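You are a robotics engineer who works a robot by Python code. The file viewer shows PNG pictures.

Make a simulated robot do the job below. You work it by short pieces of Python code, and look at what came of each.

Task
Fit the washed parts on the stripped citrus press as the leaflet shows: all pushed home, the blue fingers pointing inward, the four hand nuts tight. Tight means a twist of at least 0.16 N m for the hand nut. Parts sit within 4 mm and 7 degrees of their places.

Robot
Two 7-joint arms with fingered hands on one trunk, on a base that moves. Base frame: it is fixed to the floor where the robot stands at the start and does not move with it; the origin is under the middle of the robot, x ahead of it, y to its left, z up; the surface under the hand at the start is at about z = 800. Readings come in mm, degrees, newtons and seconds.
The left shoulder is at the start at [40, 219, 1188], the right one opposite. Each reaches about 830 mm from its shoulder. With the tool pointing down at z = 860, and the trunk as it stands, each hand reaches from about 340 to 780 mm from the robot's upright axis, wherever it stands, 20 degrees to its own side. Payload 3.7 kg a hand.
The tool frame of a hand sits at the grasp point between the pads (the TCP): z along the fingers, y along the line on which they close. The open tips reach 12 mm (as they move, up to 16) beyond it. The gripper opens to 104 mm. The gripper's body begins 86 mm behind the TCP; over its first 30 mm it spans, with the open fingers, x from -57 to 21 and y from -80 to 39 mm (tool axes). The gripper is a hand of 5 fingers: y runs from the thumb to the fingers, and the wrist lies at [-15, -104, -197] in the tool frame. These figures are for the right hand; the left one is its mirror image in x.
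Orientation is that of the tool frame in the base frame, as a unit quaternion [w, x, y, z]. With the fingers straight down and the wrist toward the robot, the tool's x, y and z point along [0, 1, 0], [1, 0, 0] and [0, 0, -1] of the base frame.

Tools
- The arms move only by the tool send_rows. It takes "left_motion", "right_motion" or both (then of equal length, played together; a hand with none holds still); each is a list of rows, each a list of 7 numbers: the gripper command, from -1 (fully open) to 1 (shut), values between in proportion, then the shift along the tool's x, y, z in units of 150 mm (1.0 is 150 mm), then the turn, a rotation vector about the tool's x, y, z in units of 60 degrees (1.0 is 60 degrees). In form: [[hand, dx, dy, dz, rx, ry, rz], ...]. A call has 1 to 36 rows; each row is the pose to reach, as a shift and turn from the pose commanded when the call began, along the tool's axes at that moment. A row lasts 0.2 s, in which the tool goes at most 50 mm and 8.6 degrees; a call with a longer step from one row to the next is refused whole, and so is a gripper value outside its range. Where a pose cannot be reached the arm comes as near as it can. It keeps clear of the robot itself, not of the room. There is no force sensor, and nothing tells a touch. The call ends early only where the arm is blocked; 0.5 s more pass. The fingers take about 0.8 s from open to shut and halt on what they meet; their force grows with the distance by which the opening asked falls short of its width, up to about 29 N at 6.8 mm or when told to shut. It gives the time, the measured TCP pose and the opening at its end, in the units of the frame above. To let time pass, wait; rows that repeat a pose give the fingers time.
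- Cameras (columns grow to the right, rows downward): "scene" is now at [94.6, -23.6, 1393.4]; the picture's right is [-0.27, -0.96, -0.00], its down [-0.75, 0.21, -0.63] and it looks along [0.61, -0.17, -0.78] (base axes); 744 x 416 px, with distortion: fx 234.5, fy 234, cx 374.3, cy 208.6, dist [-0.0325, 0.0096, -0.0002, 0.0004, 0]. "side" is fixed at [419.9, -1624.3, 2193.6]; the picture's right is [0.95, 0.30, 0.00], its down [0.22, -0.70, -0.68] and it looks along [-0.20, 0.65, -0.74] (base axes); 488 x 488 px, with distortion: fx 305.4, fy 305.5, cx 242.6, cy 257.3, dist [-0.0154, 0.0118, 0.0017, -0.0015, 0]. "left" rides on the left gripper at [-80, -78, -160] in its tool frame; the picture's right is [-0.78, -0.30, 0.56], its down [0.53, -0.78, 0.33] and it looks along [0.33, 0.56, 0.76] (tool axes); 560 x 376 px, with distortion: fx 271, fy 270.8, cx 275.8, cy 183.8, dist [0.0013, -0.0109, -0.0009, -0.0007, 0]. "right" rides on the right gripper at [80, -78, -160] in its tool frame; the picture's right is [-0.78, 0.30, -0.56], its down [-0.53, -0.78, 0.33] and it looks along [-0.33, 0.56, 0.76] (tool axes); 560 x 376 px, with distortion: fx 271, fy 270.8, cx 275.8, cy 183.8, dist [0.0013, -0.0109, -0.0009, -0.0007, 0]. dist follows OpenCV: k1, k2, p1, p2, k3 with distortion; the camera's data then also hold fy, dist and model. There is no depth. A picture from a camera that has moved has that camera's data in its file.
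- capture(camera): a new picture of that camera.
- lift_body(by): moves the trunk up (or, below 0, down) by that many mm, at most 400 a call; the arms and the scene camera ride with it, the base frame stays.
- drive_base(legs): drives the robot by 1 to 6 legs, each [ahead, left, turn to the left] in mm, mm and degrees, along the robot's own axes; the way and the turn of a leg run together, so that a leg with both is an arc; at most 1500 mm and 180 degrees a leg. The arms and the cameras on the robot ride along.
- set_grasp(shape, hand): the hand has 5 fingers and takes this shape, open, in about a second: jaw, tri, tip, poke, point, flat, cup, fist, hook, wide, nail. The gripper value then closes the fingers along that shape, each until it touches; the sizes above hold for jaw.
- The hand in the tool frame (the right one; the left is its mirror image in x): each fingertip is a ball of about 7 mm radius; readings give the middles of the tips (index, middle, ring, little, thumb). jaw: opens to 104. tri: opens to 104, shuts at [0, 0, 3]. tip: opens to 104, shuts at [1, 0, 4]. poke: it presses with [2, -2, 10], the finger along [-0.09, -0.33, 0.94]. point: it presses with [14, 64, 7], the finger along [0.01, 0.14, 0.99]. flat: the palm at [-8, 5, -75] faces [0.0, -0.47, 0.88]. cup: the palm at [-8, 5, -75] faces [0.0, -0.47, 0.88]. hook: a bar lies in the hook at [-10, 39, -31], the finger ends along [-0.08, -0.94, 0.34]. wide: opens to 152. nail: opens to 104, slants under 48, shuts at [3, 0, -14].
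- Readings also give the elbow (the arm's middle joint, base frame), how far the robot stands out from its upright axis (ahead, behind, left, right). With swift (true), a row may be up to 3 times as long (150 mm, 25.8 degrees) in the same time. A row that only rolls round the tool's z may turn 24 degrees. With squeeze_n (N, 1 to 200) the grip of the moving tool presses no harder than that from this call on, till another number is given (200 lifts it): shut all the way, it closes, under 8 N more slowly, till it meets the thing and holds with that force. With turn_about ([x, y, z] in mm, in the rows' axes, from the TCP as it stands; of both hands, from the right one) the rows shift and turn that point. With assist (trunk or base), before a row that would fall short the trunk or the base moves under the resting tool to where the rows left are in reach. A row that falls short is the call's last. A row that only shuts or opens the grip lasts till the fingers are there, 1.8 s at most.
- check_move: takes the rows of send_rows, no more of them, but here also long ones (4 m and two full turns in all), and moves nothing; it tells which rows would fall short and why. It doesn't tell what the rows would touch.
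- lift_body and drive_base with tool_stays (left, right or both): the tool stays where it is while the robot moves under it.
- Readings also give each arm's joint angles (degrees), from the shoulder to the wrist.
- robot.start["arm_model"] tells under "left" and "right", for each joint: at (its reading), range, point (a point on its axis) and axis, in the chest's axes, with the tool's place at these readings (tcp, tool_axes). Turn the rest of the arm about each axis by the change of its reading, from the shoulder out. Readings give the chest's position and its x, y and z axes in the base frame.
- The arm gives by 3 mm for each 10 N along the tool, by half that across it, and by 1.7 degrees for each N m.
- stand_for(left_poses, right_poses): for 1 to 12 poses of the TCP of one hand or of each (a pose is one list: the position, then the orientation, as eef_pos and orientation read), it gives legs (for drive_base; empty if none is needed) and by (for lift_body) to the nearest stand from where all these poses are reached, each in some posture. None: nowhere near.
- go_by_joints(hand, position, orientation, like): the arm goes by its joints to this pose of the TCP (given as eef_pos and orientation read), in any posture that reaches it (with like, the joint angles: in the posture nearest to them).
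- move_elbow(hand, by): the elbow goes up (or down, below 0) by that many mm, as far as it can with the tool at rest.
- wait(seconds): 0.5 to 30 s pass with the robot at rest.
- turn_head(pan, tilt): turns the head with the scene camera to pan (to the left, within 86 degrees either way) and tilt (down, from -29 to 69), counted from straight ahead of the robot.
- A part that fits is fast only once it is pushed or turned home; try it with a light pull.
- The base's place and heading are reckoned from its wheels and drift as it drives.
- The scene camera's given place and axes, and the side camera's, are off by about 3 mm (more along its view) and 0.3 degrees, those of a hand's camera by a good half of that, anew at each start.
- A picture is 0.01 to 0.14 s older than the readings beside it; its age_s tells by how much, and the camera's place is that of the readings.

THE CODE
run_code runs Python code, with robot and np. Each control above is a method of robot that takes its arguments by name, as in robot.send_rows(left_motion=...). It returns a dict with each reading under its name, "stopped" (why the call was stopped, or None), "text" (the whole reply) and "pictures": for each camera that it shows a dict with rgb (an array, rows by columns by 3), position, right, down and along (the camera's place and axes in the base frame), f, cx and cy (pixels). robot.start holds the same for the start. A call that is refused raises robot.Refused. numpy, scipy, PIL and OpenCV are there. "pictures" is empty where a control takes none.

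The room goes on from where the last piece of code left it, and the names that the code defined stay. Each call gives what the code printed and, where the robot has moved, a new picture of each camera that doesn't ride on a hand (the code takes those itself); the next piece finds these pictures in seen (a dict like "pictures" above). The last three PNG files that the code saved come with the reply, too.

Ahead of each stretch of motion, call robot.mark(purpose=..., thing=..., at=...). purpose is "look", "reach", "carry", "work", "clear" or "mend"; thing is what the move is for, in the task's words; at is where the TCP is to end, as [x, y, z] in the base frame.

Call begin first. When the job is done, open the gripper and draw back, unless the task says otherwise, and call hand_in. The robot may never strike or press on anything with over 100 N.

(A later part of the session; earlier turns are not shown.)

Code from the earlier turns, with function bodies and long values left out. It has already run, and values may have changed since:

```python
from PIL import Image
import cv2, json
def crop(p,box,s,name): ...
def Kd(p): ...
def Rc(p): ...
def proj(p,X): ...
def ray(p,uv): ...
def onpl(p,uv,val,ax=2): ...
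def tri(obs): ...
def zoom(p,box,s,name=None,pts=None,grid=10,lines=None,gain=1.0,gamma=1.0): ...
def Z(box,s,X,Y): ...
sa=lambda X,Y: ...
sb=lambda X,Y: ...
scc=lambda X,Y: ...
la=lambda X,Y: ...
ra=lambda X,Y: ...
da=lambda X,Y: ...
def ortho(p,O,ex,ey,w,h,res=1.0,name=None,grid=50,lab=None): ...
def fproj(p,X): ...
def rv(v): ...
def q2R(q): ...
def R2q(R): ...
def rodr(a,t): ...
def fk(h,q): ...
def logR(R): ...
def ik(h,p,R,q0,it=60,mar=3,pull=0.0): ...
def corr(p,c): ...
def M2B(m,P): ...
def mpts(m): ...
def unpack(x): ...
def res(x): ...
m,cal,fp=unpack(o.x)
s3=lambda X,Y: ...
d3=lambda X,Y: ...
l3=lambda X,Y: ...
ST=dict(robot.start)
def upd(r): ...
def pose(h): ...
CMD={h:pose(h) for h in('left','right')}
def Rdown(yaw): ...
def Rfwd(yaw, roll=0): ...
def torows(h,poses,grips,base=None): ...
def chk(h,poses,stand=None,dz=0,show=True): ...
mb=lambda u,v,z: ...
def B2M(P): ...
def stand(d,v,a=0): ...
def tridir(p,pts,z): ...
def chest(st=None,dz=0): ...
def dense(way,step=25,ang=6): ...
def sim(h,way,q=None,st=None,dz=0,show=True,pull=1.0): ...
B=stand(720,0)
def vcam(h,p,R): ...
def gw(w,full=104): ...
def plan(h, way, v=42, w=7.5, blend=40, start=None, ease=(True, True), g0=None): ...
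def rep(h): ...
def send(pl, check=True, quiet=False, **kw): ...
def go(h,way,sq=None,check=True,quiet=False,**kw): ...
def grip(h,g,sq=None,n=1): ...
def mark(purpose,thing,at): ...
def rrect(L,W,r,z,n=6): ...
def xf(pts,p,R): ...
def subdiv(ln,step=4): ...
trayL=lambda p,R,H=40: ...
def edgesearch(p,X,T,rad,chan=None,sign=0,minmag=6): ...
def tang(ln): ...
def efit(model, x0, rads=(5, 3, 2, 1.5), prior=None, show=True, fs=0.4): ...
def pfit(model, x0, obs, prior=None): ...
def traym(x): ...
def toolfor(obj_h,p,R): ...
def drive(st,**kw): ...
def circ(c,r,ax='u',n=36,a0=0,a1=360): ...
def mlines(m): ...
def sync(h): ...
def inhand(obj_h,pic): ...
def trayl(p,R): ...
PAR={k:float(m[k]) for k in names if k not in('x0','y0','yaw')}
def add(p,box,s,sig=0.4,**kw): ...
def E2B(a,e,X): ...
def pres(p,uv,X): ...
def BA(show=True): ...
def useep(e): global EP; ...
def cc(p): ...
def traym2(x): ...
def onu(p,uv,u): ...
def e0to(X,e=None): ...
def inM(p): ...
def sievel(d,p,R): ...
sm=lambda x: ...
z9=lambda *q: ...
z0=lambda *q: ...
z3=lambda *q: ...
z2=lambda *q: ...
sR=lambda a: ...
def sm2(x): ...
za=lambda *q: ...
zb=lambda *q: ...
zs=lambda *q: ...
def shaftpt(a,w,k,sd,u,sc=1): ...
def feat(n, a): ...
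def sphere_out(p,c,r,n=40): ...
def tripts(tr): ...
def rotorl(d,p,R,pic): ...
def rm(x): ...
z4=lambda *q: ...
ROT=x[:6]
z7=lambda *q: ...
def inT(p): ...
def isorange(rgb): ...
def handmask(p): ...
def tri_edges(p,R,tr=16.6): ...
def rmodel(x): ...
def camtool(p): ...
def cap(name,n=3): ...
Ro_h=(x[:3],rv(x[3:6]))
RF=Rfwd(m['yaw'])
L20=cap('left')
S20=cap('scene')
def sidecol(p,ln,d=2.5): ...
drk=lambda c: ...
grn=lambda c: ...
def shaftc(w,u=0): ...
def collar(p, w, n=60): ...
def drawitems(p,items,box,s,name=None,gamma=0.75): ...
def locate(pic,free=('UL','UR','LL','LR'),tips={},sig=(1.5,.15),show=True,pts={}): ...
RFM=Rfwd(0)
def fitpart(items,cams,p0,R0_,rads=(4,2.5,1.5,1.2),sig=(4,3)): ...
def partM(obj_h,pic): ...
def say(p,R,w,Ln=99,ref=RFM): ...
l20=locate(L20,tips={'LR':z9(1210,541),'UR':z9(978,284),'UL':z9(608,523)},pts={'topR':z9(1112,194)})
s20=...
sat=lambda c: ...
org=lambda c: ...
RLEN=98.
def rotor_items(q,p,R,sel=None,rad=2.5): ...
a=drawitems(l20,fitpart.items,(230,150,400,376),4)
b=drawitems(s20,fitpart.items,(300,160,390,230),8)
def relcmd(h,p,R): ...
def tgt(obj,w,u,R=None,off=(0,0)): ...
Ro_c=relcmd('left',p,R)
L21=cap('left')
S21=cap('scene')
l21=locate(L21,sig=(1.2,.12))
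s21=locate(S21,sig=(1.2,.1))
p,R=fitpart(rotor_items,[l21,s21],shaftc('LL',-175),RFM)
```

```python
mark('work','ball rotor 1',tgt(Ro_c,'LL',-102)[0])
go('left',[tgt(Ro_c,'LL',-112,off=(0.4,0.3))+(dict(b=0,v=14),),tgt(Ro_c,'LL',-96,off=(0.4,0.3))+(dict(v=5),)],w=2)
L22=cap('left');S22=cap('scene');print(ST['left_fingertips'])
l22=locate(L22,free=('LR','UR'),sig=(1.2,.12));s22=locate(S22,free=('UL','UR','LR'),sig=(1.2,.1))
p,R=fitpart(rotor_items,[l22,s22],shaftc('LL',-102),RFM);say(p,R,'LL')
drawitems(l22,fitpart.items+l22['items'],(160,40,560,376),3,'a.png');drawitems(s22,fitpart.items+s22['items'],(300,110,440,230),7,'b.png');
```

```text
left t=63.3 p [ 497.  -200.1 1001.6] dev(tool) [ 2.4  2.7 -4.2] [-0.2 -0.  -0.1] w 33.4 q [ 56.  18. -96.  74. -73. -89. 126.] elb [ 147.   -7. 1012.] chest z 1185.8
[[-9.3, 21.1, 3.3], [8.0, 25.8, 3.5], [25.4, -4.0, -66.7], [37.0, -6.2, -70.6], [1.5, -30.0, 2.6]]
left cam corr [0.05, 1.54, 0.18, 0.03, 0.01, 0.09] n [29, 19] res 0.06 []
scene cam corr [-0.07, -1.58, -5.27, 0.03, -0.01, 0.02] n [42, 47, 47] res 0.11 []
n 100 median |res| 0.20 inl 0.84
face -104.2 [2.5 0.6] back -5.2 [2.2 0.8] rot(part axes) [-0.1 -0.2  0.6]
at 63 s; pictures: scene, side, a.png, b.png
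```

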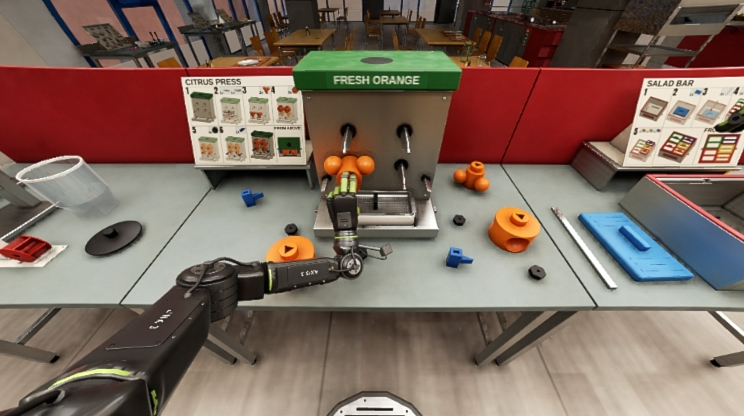

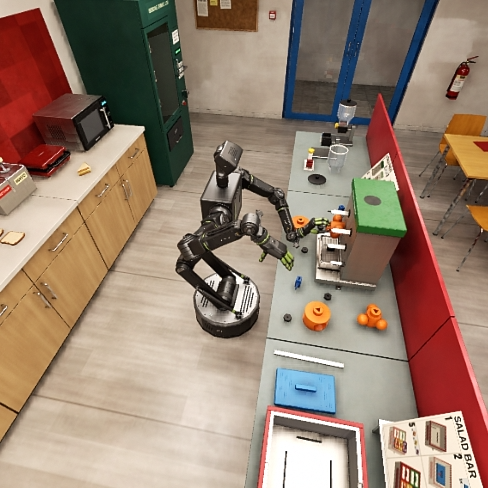

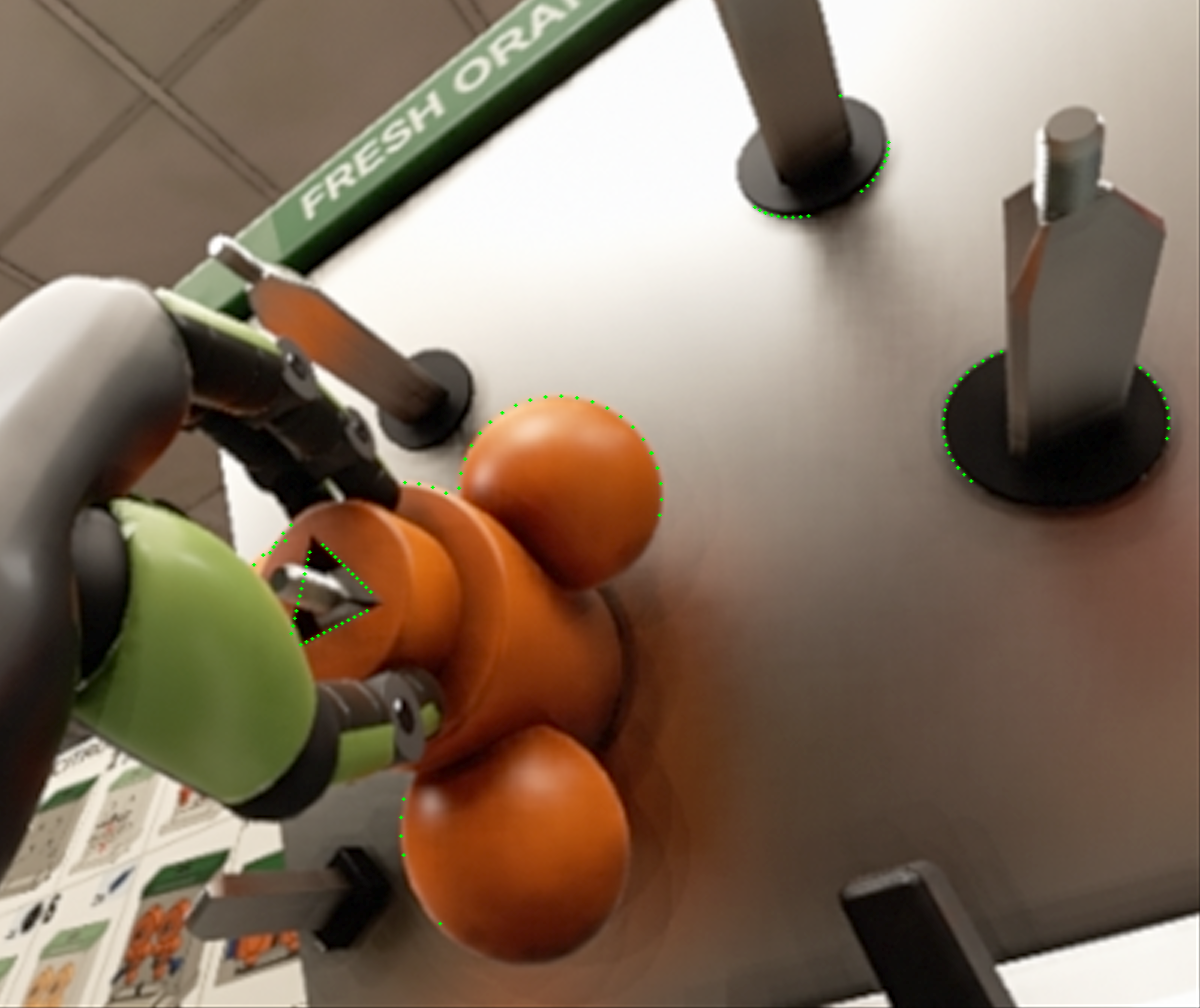

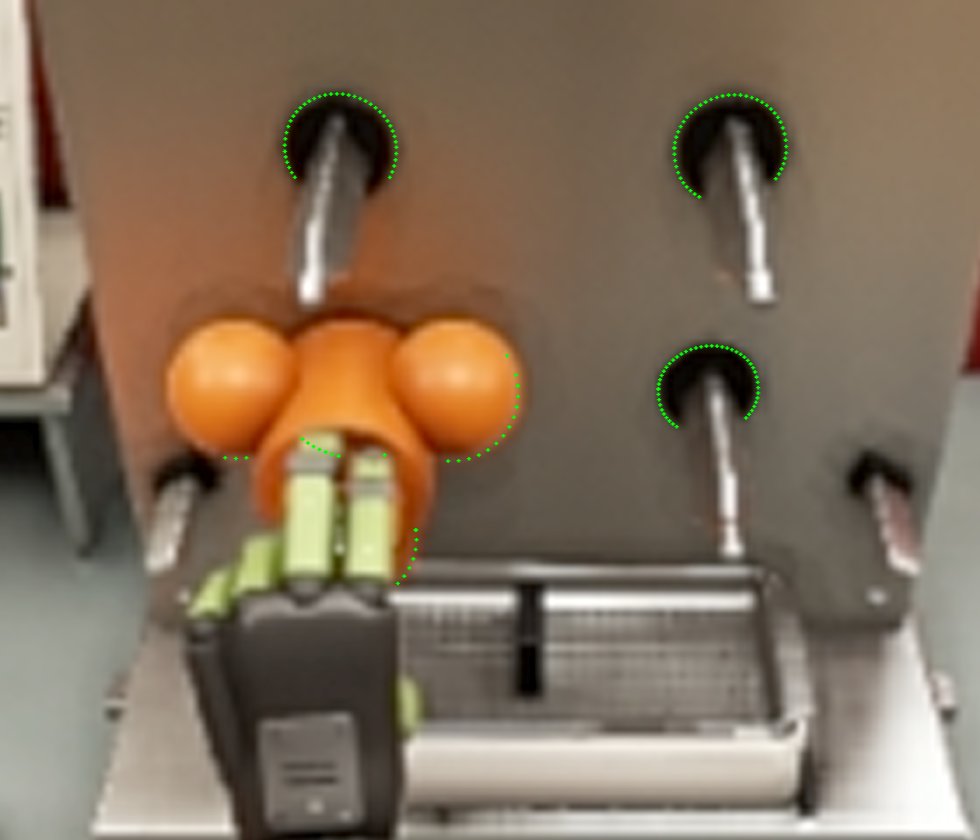

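```python
def flow(p1,p2,box):
    x0,y0,x1,y1=box;a=cv2.cvtColor(p1['rgb'],cv2.COLOR_RGB2GRAY).astype(np.float32);b=cv2.cvtColor(p2['rgb'],cv2.COLOR_RGB2GRAY).astype(np.float32)
    M=np.array([[1,0,x0],[0,1,y0]],np.float32)
    try: _,M=cv2.findTransformECC(a[y0:y1,x0:x1],b,M,cv2.MOTION_TRANSLATION,(3,100,1e-6),None,3)
    except cv2.error: return np.array([np.nan,np.nan])
    return (M[:,2]-[x0,y0]).round(2)
def cmp(a,b): print('stud in hand',flow(a,b,(250,225,270,245)).tolist(),'hub',flow(a,b,(272,212,310,262)).tolist(),'LR stud',flow(a,b,(490,68,555,125)).tolist(),'peg',flow(a,b,(220,315,295,360)).tolist(),'tool u',B2M(b['tool'][0]).round(1))
print(B2M(L22['tool'][0]))
go('left',[tgt(Ro_c,'LL',-92,off=(1.2,1.0))],v=4,w=2);L23=cap('left');cmp(L22,L23)
go('left',[tgt(Ro_c,'LL',-106,off=(1.2,1.0))],v=6,w=2);L24=cap('left');cmp(L22,L24)
Image.fromarray(np.hstack([zoom(q,(230,190,330,290),4,grid=0,gamma=.7) for q in(L22,L23,L24)])).save('a.png')
```

```text
[-101.7   70.3 1000.9]
left t=64.4 p [ 498.4 -201.4 1002.8] dev(tool) [ 0.2  3.2 -7. ] [-0.1  0.  -0.1] w 33.6 q [ 56.  18. -96.  74. -73. -89. 126.] elb [ 143.  -10. 1010.] chest z 1185.0
stud in hand [-0.65, 1.05] hub [-0.34, 0.66] LR stud [0.5, 1.11] peg [-0.98, 0.59] tool u [-100.8   69.4 1002.7]
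left t=65.6 p [ 493.1 -200.8 1002.1] dev(tool) [1.2 2.2 1.8] [-0.3 -0.2 -0. ] w 33.3 q [ 55.  19. -96.  76. -74. -90. 126.] elb [ 147.   -2. 1013.] chest z 1185.2
stud in hand [2.23, 0.49] hub [0.25, 0.19] LR stud [-1.08, 3.34] peg [1.21, -0.13] tool u [-105.3   70.8 1000.7]
at 66 s; pictures: scene, side, a.png
```

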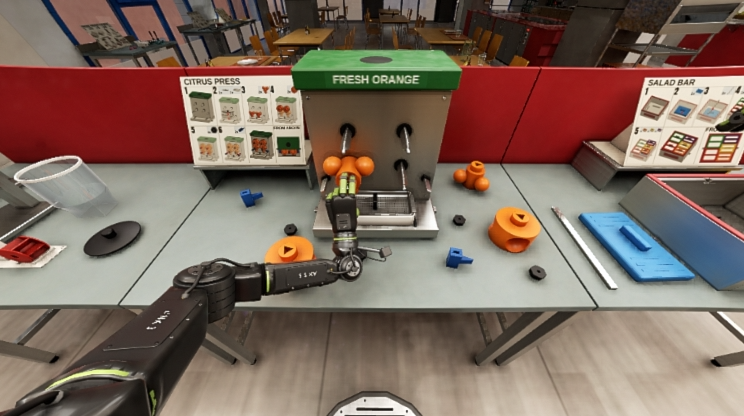

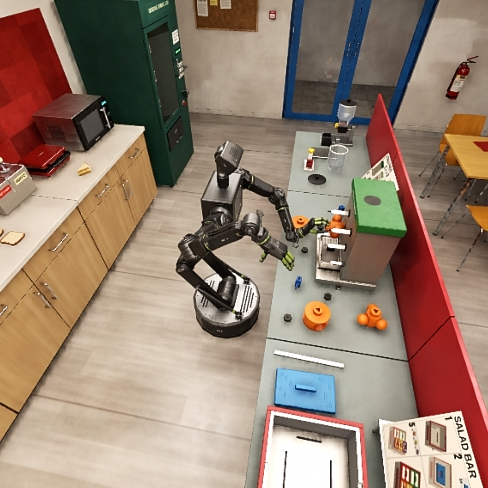

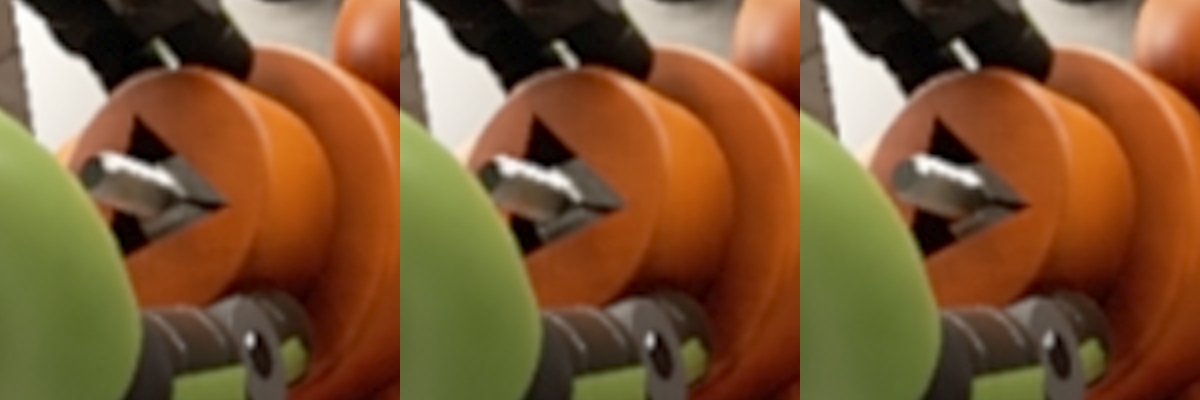

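```python
go('left',[tgt(Ro_c,'LL',-96,off=(1.2,1.0))],v=6,w=2);L25=cap('left');cmp(L22,L25)
tp,tR=L25['tool'];Rl=CMD['left'][1]
mark('clear','ball rotor 1',mb(-200,78,1010))
send({'left':([CMD['left'],(mb(*(B2M(tp)+[0,0,0])),Rl),(mb(*(B2M(tp)+[-1,0,0])),Rl)],[gw(45),gw(60),gw(72)])},quiet=True)
go('left',[(mb(*(B2M(tp)+[-70,0,0])),Rl)],v=30)
L26=cap('left');S26=cap('scene')
l26=locate(L26,free=('LR','UR','UL'),sig=(1.2,.12));s26=locate(S26,free=('UL','UR','LR'),sig=(1.2,.1))
RLEN=100
p,R=fitpart(rotor_items,[l26,s26],shaftc('LL',-104),RFM);say(p,R,'LL',100)
drawitems(l26,fitpart.items+l26['items'],(160,40,560,376),3,'a.png');
```

```text
left t=66.7 p [ 496.8 -199.9 1002.5] dev(tool) [ 1.8  2.9 -4.4] [-0.4 -0.  -0.1] w 33.7 q [ 56.  19. -95.  74. -74. -89. 127.] elb [ 143.  -10. 1010.] chest z 1185.2
stud in hand [-0.74, -0.13] hub [-1.24, -0.0] LR stud [-1.76, 0.17] peg [-1.06, 0.52] tool u [-100.2   69.6 1001.3]
left t=69.4 p [ 427.2 -209.1 1001.7] dev(tool) [1.1 0.4 0.5] [-0.2 -0.3  0. ] w 71.1 q [ 52.  24. -97.  90. -78. -96. 117.] elb [ 120.   18. 1004.] chest z 1187.3
left cam corr [1.99, -0.02, 2.2, 0.04, 0.05, 0.0] n [30, 32, 45] res 0.13 []
scene cam corr [-0.02, -2.44, -3.75, 0.01, -0.02, 0.06] n [42, 47, 46] res 0.09 []
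n 137 median |res| 0.21 inl 0.82
face -102.0 [1.6 1.2] back -2.0 [0.6 0.8] rot(part axes) [ 0.2 -0.5  0.3]
at 69 s; pictures: scene, side, a.png
```

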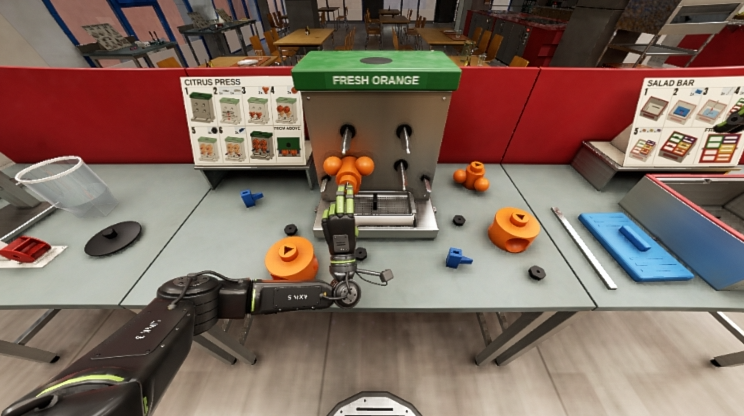

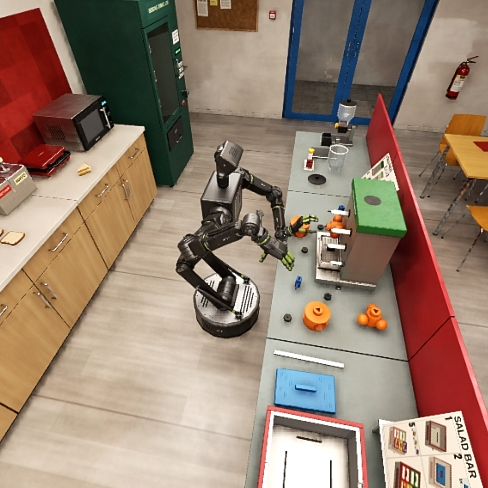

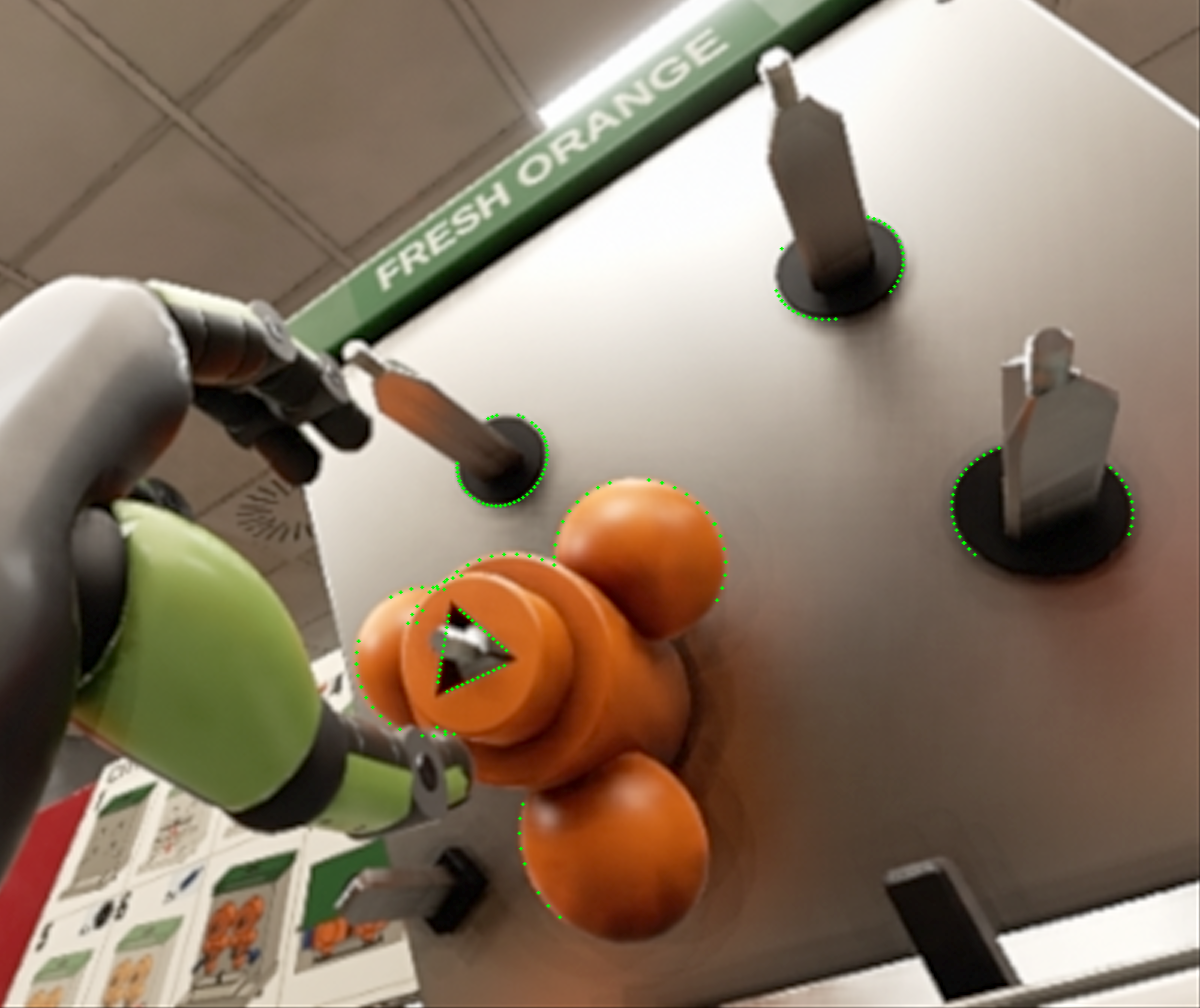

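```python
s=inM(S26)
for q in[(478,362),(252,362),(715,362),(50,358)]: print('foot',onpl(s,q,0))
for q in[(380,311),(580,311),(130,310)]: print('edge',onpl(s,q,800))
print('wall',onpl(s,(480,163),800),'base front',onpl(s,(372,391),330))
R1=cap('right');r1c=inM(R1)
zoom(R1,(0,0,560,376),2,'a.png',grid=0);zoom(S26,(430,150,560,290),8,'b.png')
zoom(S26,(230,290,620,416),3,'c.png',gamma=0.6,grid=0)
Rg2=Rdown(m['yaw']+35);pg2=mb(PAR['rot2u'],PAR['rot2v'],893)
for st in(stand(565,-200,10),stand(585,-220,15),stand(600,-250,20)):
    chk('right',[(pg2+[0,0,70],Rg2),(pg2,Rg2)],st);sim('right',[(pg2+[0,0,70],Rg2),(pg2,Rg2)],st=st)
```

```text
foot [-308.8 -536.1    0. ]
foot [-316.4  638.1    0. ]
foot [ -303.7 -1765.9     0. ]
foot [-307.3 1711.8    0. ]
edge [-370.4  -13.2  800. ]
edge [-372.2 -532.7  800. ]
edge [-376.9  640.7  800. ]
wall [ 320.5 -491.5  800. ] base front [-474.8    9.6  330. ]
right hand would fall short: row 1, 2 (row 1: joint 1, 2 at its end (1 is at the shoulder); short by 25.0 mm and 1.0 degrees; another posture of the arm reaches the last pose; with assist the robot looks for a place from which the rows are in reach)
   [ 805. -636.  963.] [-63. 144.  27.  67. 161. -22. -39.] elb [ 449. -825. 1292.] err 34.3 maxstep 20
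   [ 805. -636.  893.] [-63. 144.  21.  77. 161.  -9. -39.] elb [ 449. -827. 1291.] err 66.2 maxstep 5
right hand would fall short: row 1, 2 (row 1: joint 1, 2, 5 at its end (1 is at the shoulder); short by 18.0 mm and 1.0 degrees; another posture of the arm reaches the last pose; with assist the robot looks for a place from which the rows are in reach)
   [ 805. -636.  963.] [-63. 144.  23.  64. 161. -24. -36.] elb [ 456. -814. 1291.] err 25.5 maxstep 18
   [ 805. -636.  893.] [-63. 144.  17.  74. 161. -10. -35.] elb [ 456. -816. 1290.] err 58.2 maxstep 5
right hand would fall short: row 1, 2 (row 1: joint 1, 5 at its end (1 is at the shoulder); short by 10.0 mm and 0.0 degrees; another posture of the arm reaches the last pose; with assist the robot looks for a place from which the rows are in reach)
   [ 805. -636.  963.] [-63. 144.  20.  61. 161. -25. -32.] elb [ 467. -810. 1291.] err 17.8 maxstep 28
   [ 805. -636.  893.] [-63. 144.  14.  72. 161. -10. -31.] elb [ 467. -812. 1290.] err 50.4 maxstep 5
at 69 s; pictures: scene, side, a.png, b.png, c.png
```

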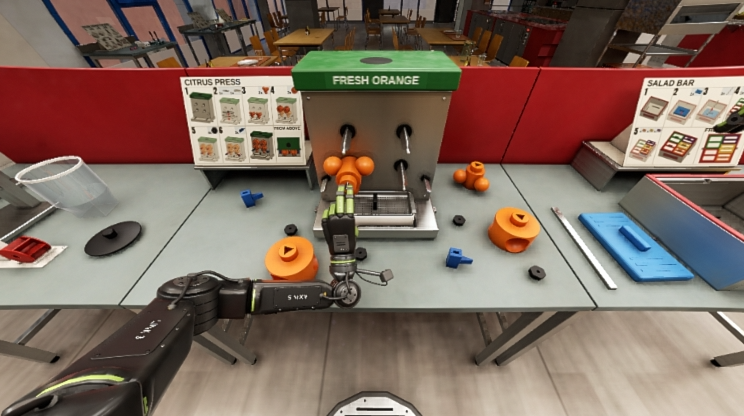

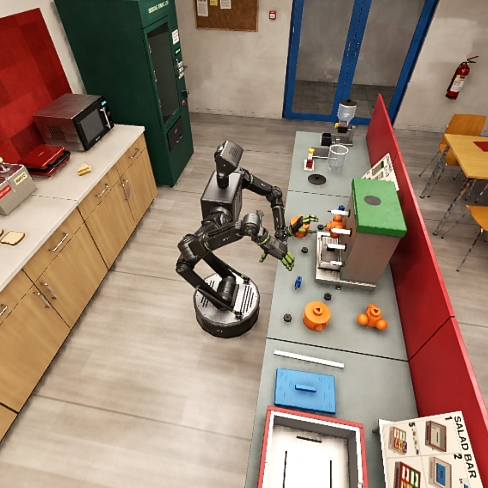

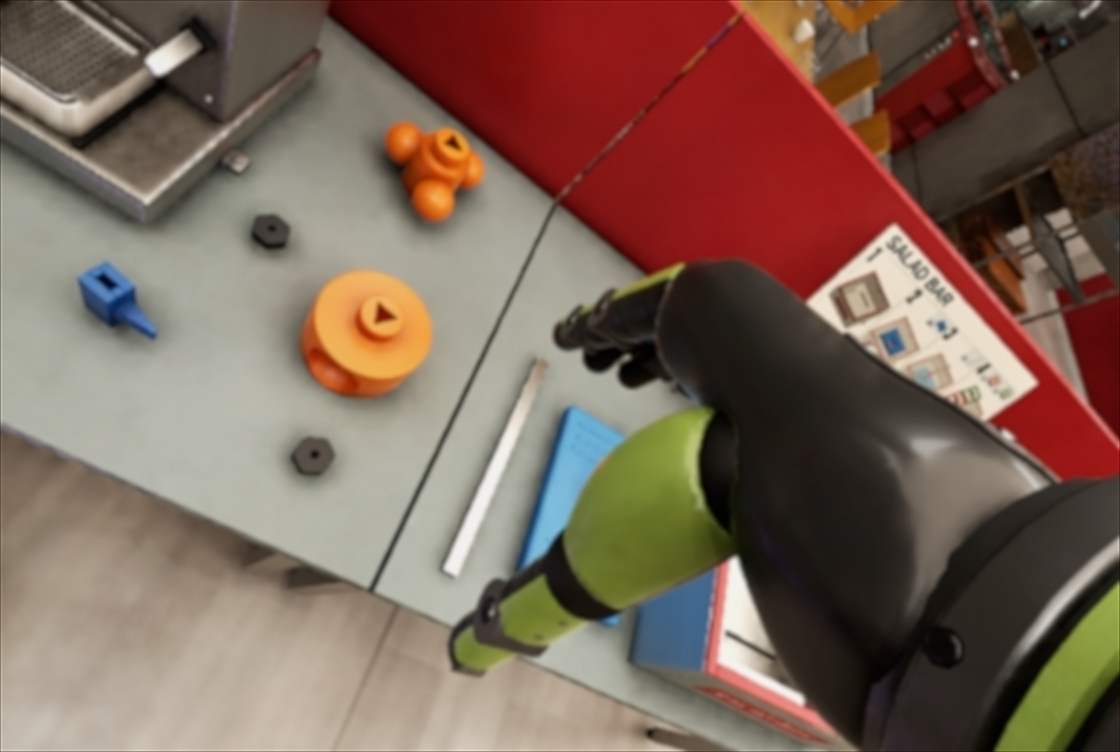

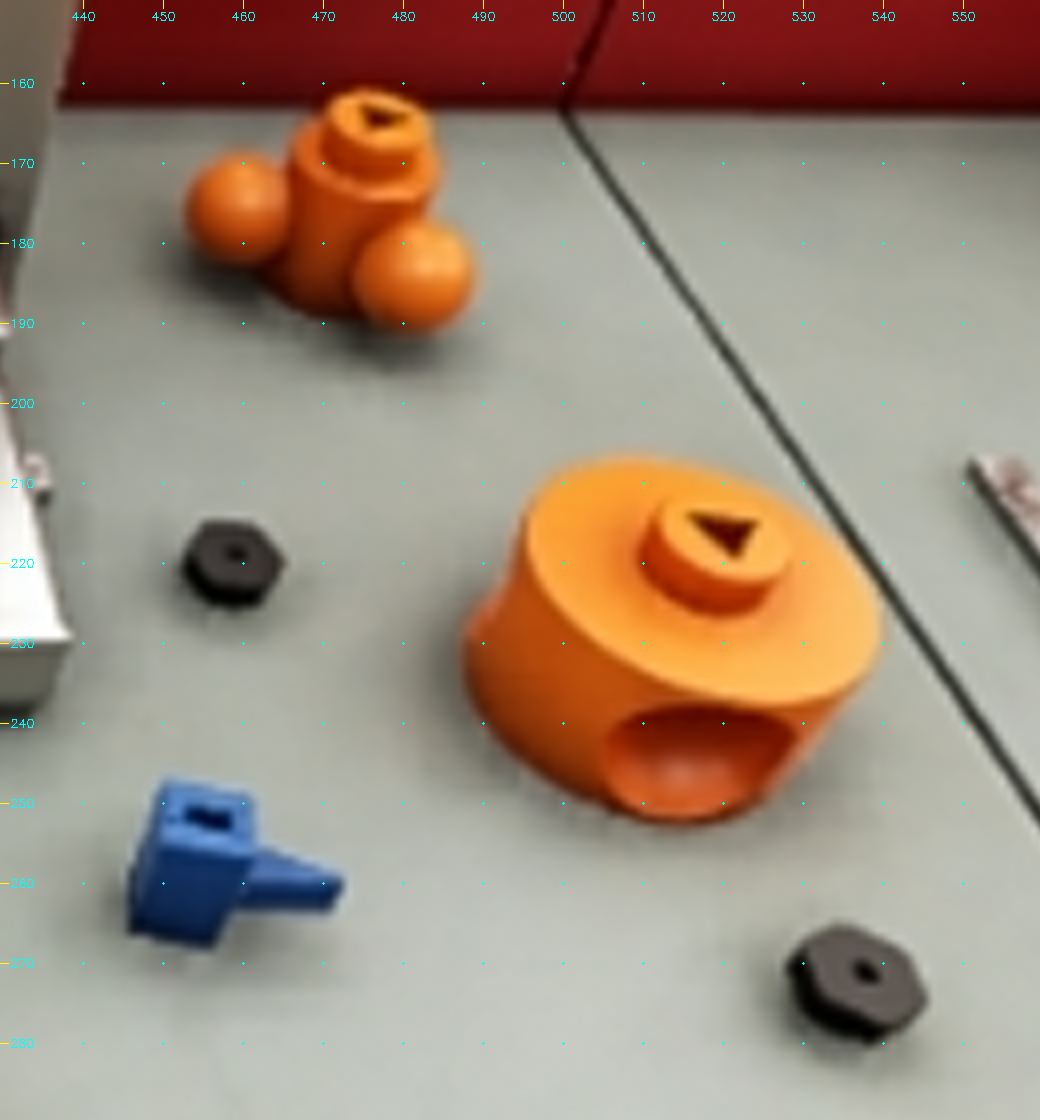

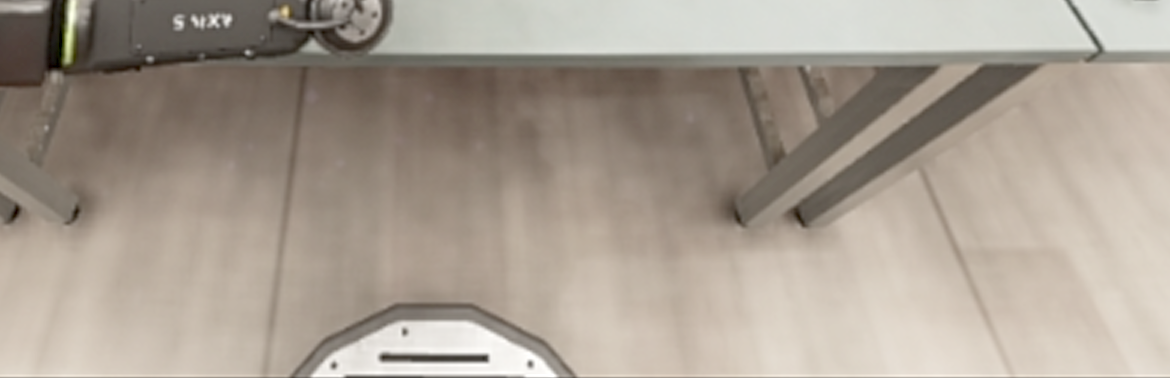

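```python
def flatfit(items,cams,p0,yaw,rads=(3,2,1.2),zs=1.0):
    x=np.zeros(4)
    for rad in rads:
        sels=[items(q,p0+x[:3],Rdown(yaw+x[3]),None,min(rad,3)+0.7)[1] for q in cams]
        mod=lambda x:sum([items(q,p0+x[:3],Rdown(yaw+x[3]),s_)[0] for q,s_ in zip(cams,sels)],[])
        x=efit(mod,x,rads=(rad,),prior=lambda x:x/[5,5,zs,10],show=rad==rads[-1])
    fitpart.items=mod(x);print('part at',p0+x[:3],'yaw %.1f'%(yaw+x[3]))
    return p0+x[:3],yaw+x[3]
p2,a2=flatfit(rotor_items,[r1c,inM(S26)],np.array([PAR['rot2u'],PAR['rot2v'],899.5]),35)
drawitems(r1c,fitpart.items,(180,45,260,125),8,'a.png')
Cst=stand(565,-180,10)
Rg2=Rdown(m['yaw']+a2);pre2=mb(p2[0]-25,p2[1]-15,985)
cp_,cR=chest(Cst)
def iksol(h,p,R,seeds,st=None):
    cp_,cR=chest(st);out=[]
    for s_ in seeds:
        q,e=ik(h,cR.T@(np.array(p)-cp_),cR.T@R,s_,it=150,pull=1.0);out.append(q);print(q.round(0),'err %.1f'%e,'elbow',B2M(cp_+cR@fk(h,q)[2][3]).round(0))
    return out
qs=iksol('right',pre2,Rg2,[[75,20,-70,45,50,-80,0],[70,20,-30,45,30,-80,0],[80,25,-100,50,70,-80,10]],Cst)
def jpath(h,q1,st=None,n=8):
    cp_,cR=chest(st);q0=np.array(ST[h+'_joint angles'])
    for t in np.linspace(0,1,n+1):
        p,R,pts,_=fk(h,q0+(q1-q0)*t);print('  tcp',B2M(cp_+cR@p).round(0),'z',(rv([0,0,-m['yaw']])@cR@R[:,2]).round(1),'wrist',B2M(cp_+cR@pts[5]).round(0),'elbow',B2M(cp_+cR@pts[3]).round(0))
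for q in qs[:2]: jpath('right',q,Cst);print()
pg2=mb(p2[0],p2[1],893)
for q in qs[:2]:
    q=sim('right',[(pg2,Rg2),(pg2+[0,0,110],Rg2)],q,Cst)
    sim('right',[(mb(-230,-250,1010),Rdown(m['yaw']+10)),(mb(-255,-120,1000),Rdown(m['yaw'])@rv([-55,0,0])),(mb(-230,-78,1000),RF),(mb(-100,-78,1000),RF)],q,B)
```

```text
n 215 median |res| 0.28 inl 0.84
part at [ 157.1 -395.9  898.4] yaw 22.3
[ 70.  45. -53.  66.  67. -67.   1.] err 0.0 elbow [-229. -561. 1119.]
[ 58.  32. -20.  66.  44. -81.  -9.] err 0.0 elbow [-222. -510. 1061.]
[ 85.  49. -82.  66.  83. -55.   5.] err 0.0 elbow [-230. -576. 1172.]
  tcp [-128. -608. 1271.] z [ 0. -0. -1.] wrist [-229. -640. 1468.] elbow [-468. -685. 1304.]
  tcp [-101. -638. 1227.] z [ 0.   0.1 -1. ] wrist [-206. -683. 1419.] elbow [-453. -697. 1261.]
  tcp [ -70. -651. 1176.] z [ 0.   0.2 -1. ] wrist [-176. -706. 1365.] elbow [-431. -701. 1220.]
  tcp [ -35. -645. 1125.] z [ 0.   0.2 -1. ] wrist [-139. -708. 1313.] elbow [-402. -696. 1184.]
  tcp [   1. -621. 1077.] z [-0.   0.2 -1. ] wrist [ -98. -690. 1266.] elbow [-369. -683. 1154.]
  tcp [  38. -582. 1037.] z [-0.   0.2 -1. ] wrist [ -56. -653. 1227.] elbow [-333. -661. 1132.]
  tcp [  73. -531. 1008.] z [-0.1  0.2 -1. ] wrist [ -16. -601. 1201.] elbow [-296. -633. 1118.]
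  tcp [ 104. -473.  990.] z [-0.   0.1 -1. ] wrist [  17. -537. 1186.] elbow [-261. -599. 1114.]
  tcp [ 132. -411.  985.] z [ 0.  0. -1.] wrist [  41. -464. 1182.] elbow [-229. -561. 1119.]

  tcp [-128. -608. 1271.] z [ 0. -0. -1.] wrist [-229. -640. 1468.] elbow [-468. -685. 1304.]
  tcp [ -99. -641. 1232.] z [ 0.   0.1 -1. ] wrist [-208. -681. 1424.] elbow [-448. -698. 1255.]
  tcp [ -67. -657. 1186.] z [ 0.1  0.1 -1. ] wrist [-179. -704. 1374.] elbow [-421. -700. 1208.]
  tcp [ -32. -656. 1137.] z [ 0.   0.1 -1. ] wrist [-144. -709. 1323.] elbow [-390. -691. 1165.]
  tcp [   5. -637. 1089.] z [ 0.   0.2 -1. ] wrist [-103. -694. 1276.] elbow [-355. -672. 1127.]
  tcp [  42. -600. 1047.] z [ 0.   0.1 -1. ] wrist [ -61. -660. 1236.] elbow [-319. -643. 1097.]
  tcp [  77. -548. 1014.] z [-0.   0.1 -1. ] wrist [ -20. -609. 1206.] elbow [-283. -606. 1076.]
  tcp [ 108. -484.  993.] z [-0.   0.1 -1. ] wrist [  15. -543. 1188.] elbow [-250. -561. 1064.]
  tcp [ 132. -411.  985.] z [ 0.  0. -1.] wrist [  41. -464. 1182.] elbow [-222. -510. 1061.]

   [ 805. -635.  893.] [ 65.  37. -54.  52.  65. -56.  -5.] elb [ 448. -805. 1087.] err 0.0 maxstep 4
   [ 805. -635. 1003.] [ 75.  39. -53.  56.  66. -68.  -2.] elb [ 458. -811. 1134.] err 0.0 maxstep 3
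   [ 404. -535. 1010.] [ 64.  61. -54. 116.  60. -78.  40.] elb [ 142. -806. 1124.] err 0.0 maxstep 9
   [ 364. -408. 1000.] [ 34.  42. -71. 134. -44. -81.  80.] elb [ 121. -738.  988.] err 0.0 maxstep 12
   [ 384. -364. 1000.] [ 31.  30. -77. 104. -93. -80. 107.] elb [ 119. -681.  947.] err 0.0 maxstep 9
   [ 514. -349. 1000.] [ 42.  21. -72.  78. -89. -71. 122.] elb [ 170. -629.  967.] err 0.0 maxstep 5
   [ 805. -635.  893.] [ 55.  27. -22.  52.  43. -67. -14.] elb [ 440. -765. 1042.] err 0.0 maxstep 4
   [ 805. -635. 1003.] [ 65.  29. -23.  56.  44. -79. -10.] elb [ 459. -769. 1089.] err 0.0 maxstep 3
   [ 404. -535. 1010.] [ 42.  42. -20. 116.  47. -98.  26.] elb [ 151. -745. 1024.] err 0.0 maxstep 9
   [ 364. -408. 1000.] [  7.  27. -41. 134. -46. -60.  58.] elb [  18. -681.  903.] err 0.0 maxstep 12
   [ 384. -364. 1000.] [   9.   20.  -49.  104. -112.  -57.  112.] elb [  27. -645.  892.] err 0.0 maxstep 13
   [ 514. -349. 1000.] [  29.   14.  -50.   78. -108.  -55.  125.] elb [ 121. -601.  922.] err 0.0 maxstep 5
at 69 s; pictures: a.png
```

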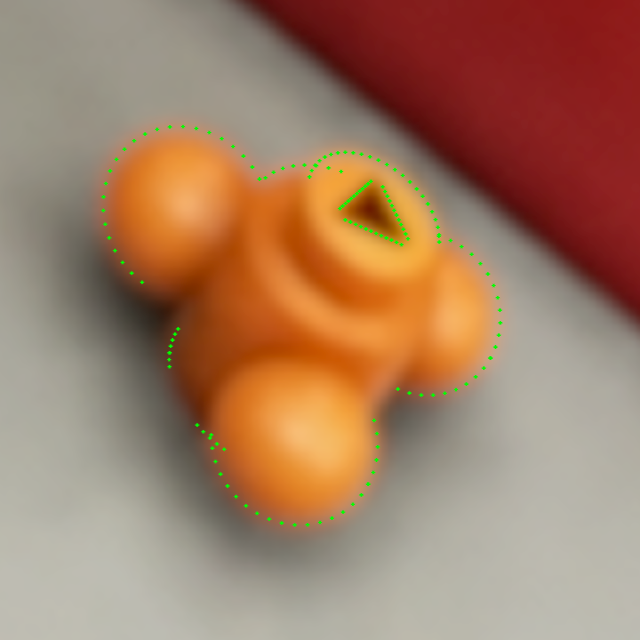

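```python
sync('left')
park=(mb(-320,310,1005),Rdown(m['yaw']+35))
way=[(mb(-240,120,1005),Rdown(m['yaw']+5)@rv([-65,0,0]),dict(b=60)),park]
sim('left',[w[:2] for w in way])
mark('clear','ball rotor 1',park[0])
go('left',way)
L27=cap('left')
mark('reach','ball rotor 2',pg2)
drive(Cst)
```

```text
[ 352. -168. 1005.] [ 46.  39. -88. 127. -54. -92.  90.] elb [  68.   88. 1010.] err 0.0 maxstep 9
   [ 251.   11. 1005.] [  50.   64.  -40.  136.   47. -111.   84.] elb [  -3.  173. 1101.] err 14.7 maxstep 18
NOT SENT: left hand would fall short: row 10, 11, 12 (row 10: joint 4 at its end (1 is at the shoulder); short by 23.0 mm and 7.0 degrees; another posture of the arm reaches the last pose; with assist the robot looks for a place from which the rows are in reach)
left fingertips at the last pose, as now bent (base frame): [[288.0, 31.0, 1001.0], [277.0, 46.0, 1001.0], [229.0, 24.0, 1061.0], [221.0, 32.0, 1067.0], [218.0, -19.0, 1002.0]]
stopped None now [65.9, -498.8, 16.1] wanted [  63.3 -503.5   16.6]
left t=71.8 p [ 569.6 -283.2 1002.8] dev(tool) [-0.3  1.4 -5.2] [-0.1  0.3  0.1] w 71.1 q [ 52.  24. -97.  90. -78. -96. 117.] elb [ 232. -107. 1004.] chest z 1186.1
right t=71.8 p [ 544.2 -880.4 1266.8] dev(tool) [-1.  -1.2  0.6] [ 0.1  0.1 -0.4] w 103.6 q [ 25. 111.   8.  91. 111. -85.   4.] elb [ 215. -993. 1303.] chest z 1186.1
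at 72 s; pictures: scene, side
```

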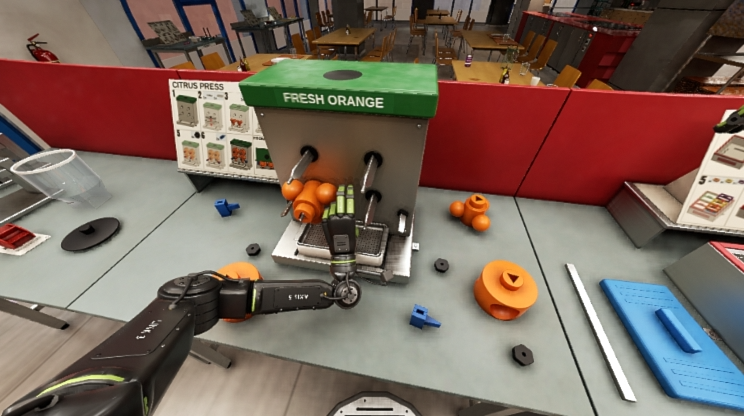

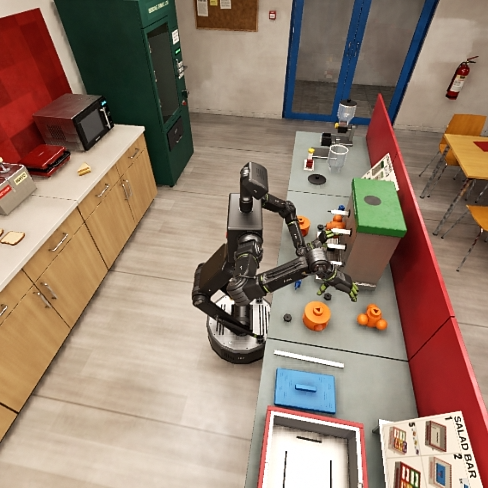

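```python
_send0=send
class NotDone(Exception): pass
def send(pl,**kw):
    if not _send0(pl,**kw): raise NotDone('move not carried out')
    return True
print(ST['text'])
L28=cap('left');S28=cap('scene');D28=cap('side')
print(B2M(L28['tool'][0]),(rv([0,0,-m['yaw']])@L28['tool'][1]).round(2).tolist())
tp,tR=L28['tool'];print([B2M(tp+tR@t).round(0) for t in ST['left_fingertips']],B2M(L28['position']))
zoom(L28,(0,0,560,376),2,'a.png',grid=0,gamma=.7)
zoom(cc(S28),(215,130,445,330),5,'b.png',grid=0,lines=mlines(m))
zoom(D28,(270,190,370,290),10,'c.png',grid=0)
```

```text
time: 71.8
left_eef_pos: [569.6, -283.2, 1002.8]
left_orientation: [0.444, 0.388, 0.568, 0.574]
left_width: 71.1
left_shape: tri
left_fingertips: [[-8.9, 41.7, 3.7], [10.0, 43.0, 3.3], [25.3, -7.6, -56.5], [36.1, -8.8, -61.8], [0.7, -43.9, 3.3]]
left_joint angles: [51.8, 24.0, -97.3, 90.1, -77.9, -95.6, 116.7]
left_elbow: [232.0, -106.6, 1003.7]
right_eef_pos: [544.2, -880.4, 1266.8]
right_orientation: [-0.003, 0.6, 0.8, 0.0]
right_width: 103.6
right_shape: jaw
right_fingertips: [[5.6, 58.0, 2.7], [-11.1, 58.8, 3.6], [-28.4, 58.9, 0.2], [-42.8, 56.4, -19.5], [-0.2, -59.0, 2.5]]
right_joint angles: [25.1, 111.3, 8.3, 91.2, 110.8, -85.4, 4.2]
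right_elbow: [214.8, -992.8, 1303.2]
trunk travel left (down, up): [-424.0, 47.0]
robot x, y, heading: [65.9, -498.8, 16.1]
stands out: [565.0, 327.0, 395.0, 584.0]
chest position: [64.8, -503.2, 1186.1]
chest axes: [[0.9603, 0.2791, -0.0015], [-0.2791, 0.9603, 0.0022], [0.002, -0.0017, 1.0]]
head pan, tilt: [0.1, 43.9]
[ -37.5  -20.2 1002.1] [[-0.19, -0.06, 0.98], [0.98, 0.05, 0.2], [-0.06, 1.0, 0.05]]
[array([ -35.,  -26., 1044.]), array([ -39.,   -8., 1045.]), array([-97.,  -7., 990.]), array([-104.,    3.,  988.]), array([-32., -21., 958.])] [-173.  -133.6  921.4]
at 72 s; pictures: a.png, b.png, c.png
```

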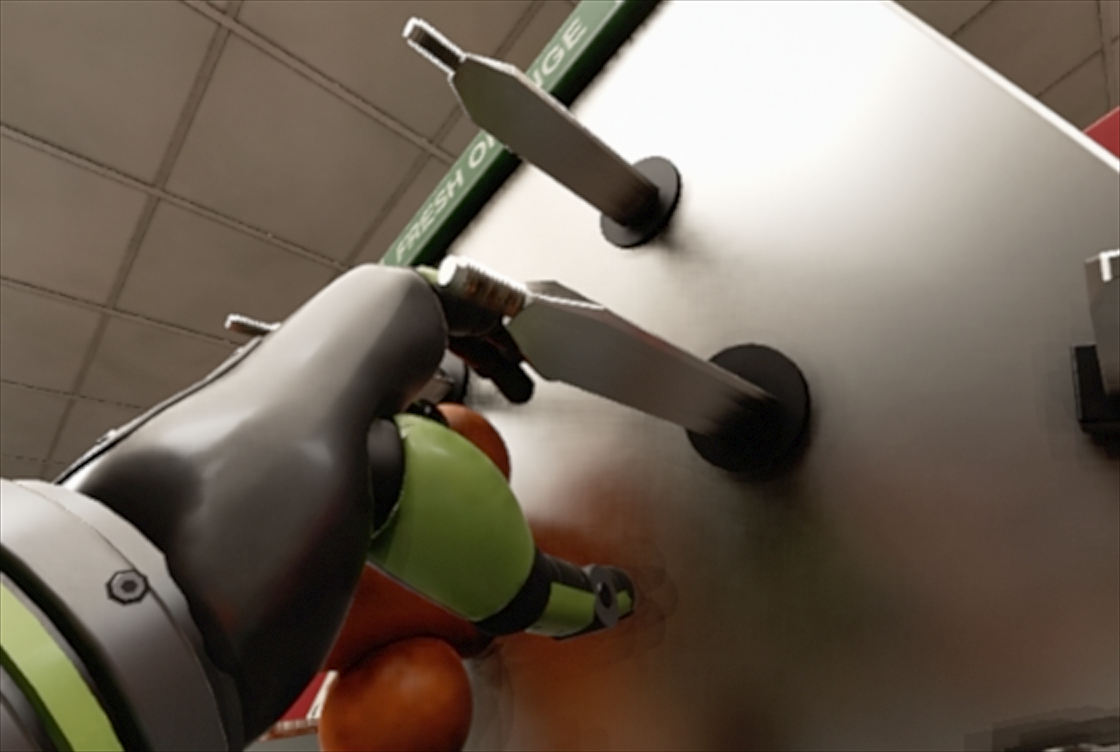

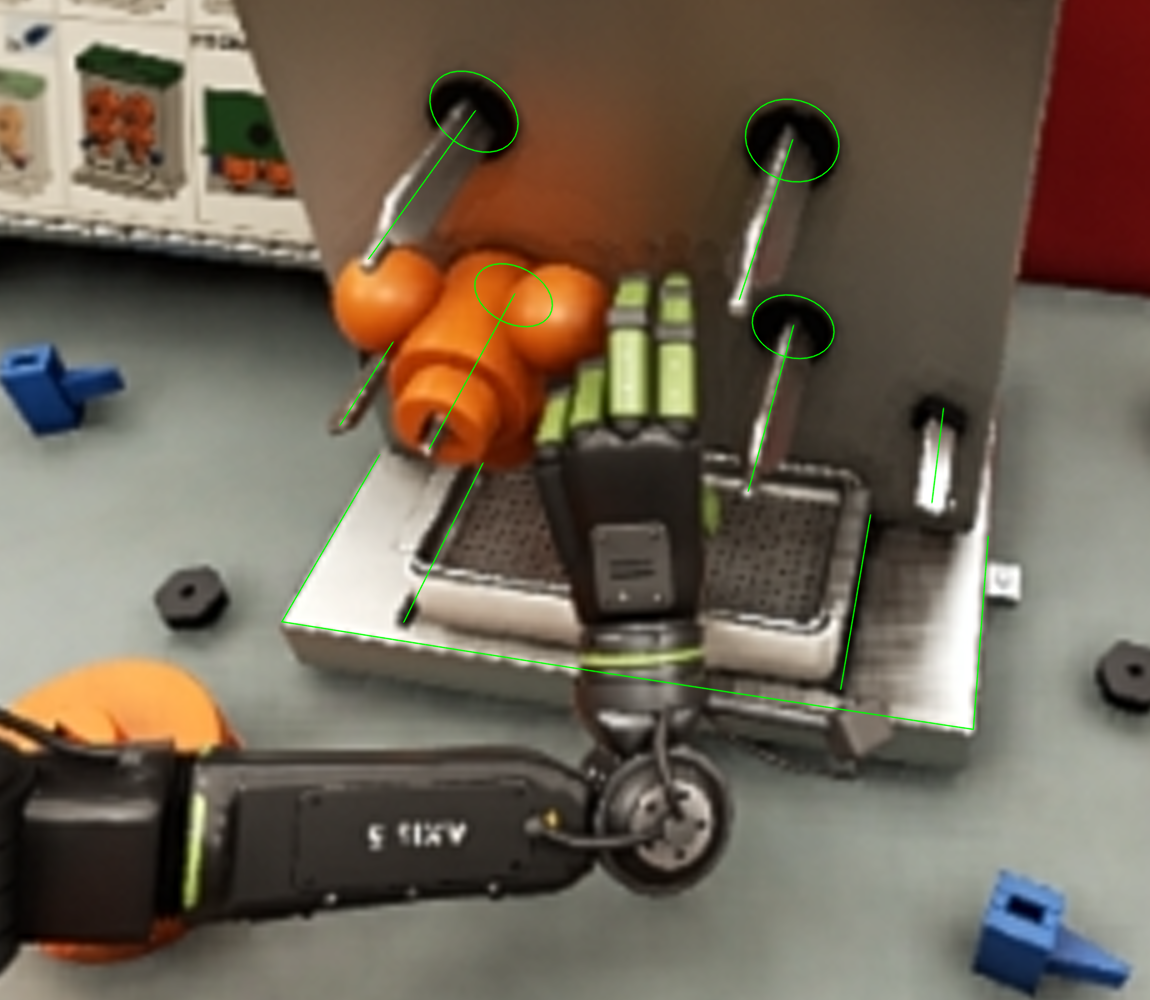

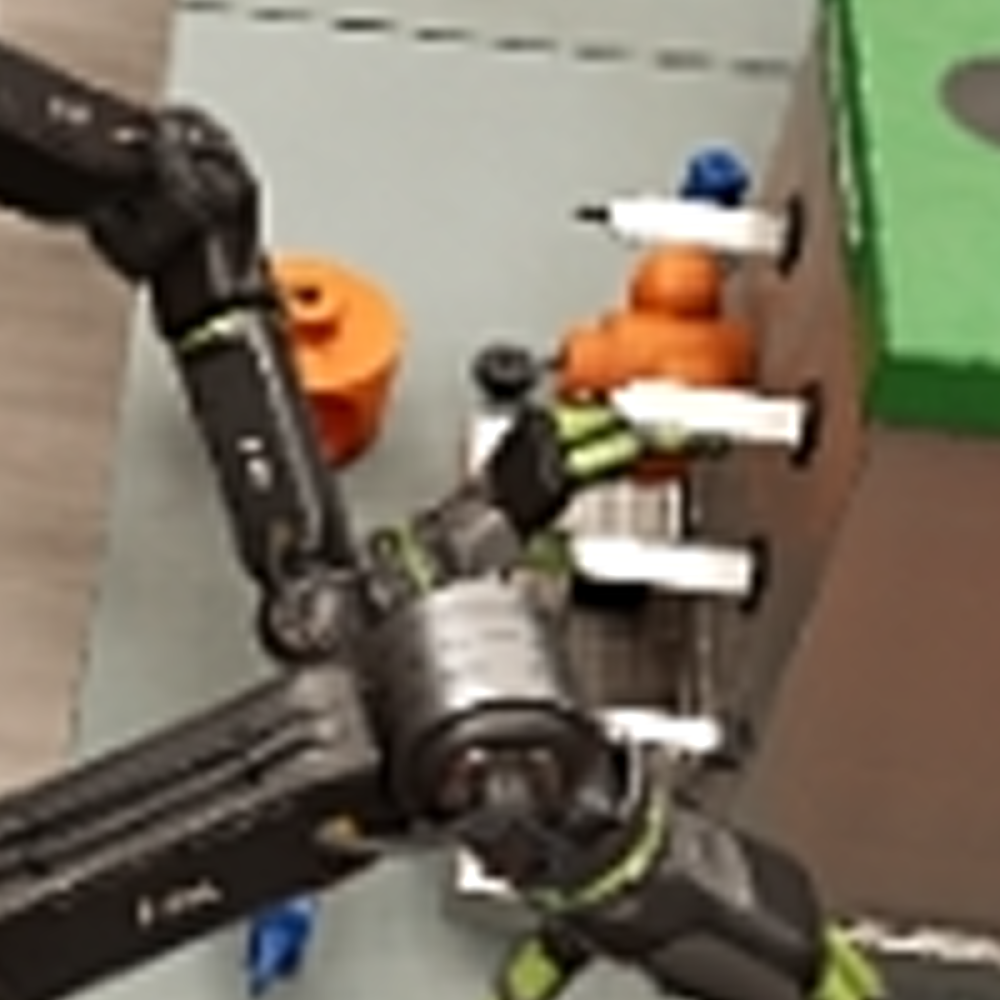

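```python
CMD['left']=L28['tool'];sync('right')
tp,tR=CMD['left']
mark('mend','left hand clear of the press',tp-tR[:,2]*115)
go('left',[(tp-tR[:,2]*115+[0,0,4],tR)],v=25)
L29=cap('left');S29=cap('scene')
zoom(L29,(0,0,560,376),2,'a.png',grid=0,gamma=.7)
zoom(cc(S29),(215,130,545,330),4,'b.png',grid=0,lines=mlines(m),pts=[mb(*p2),mb(PAR['nutCu'],PAR['nutCv'],822),mb(PAR['drum2u'],PAR['drum2v'],899.5)])
```

```text
left t=73.7 p [ 460.8 -317.8  999.8] dev(tool) [ 1.3 -0.5  1.5] [-0.2  0.1  0.1] w 71.1 q [ 38.  28. -95. 108. -93. -98. 102.] elb [ 170. -100.  958.] chest z 1185.7
at 74 s; pictures: scene, side, a.png, b.png
```

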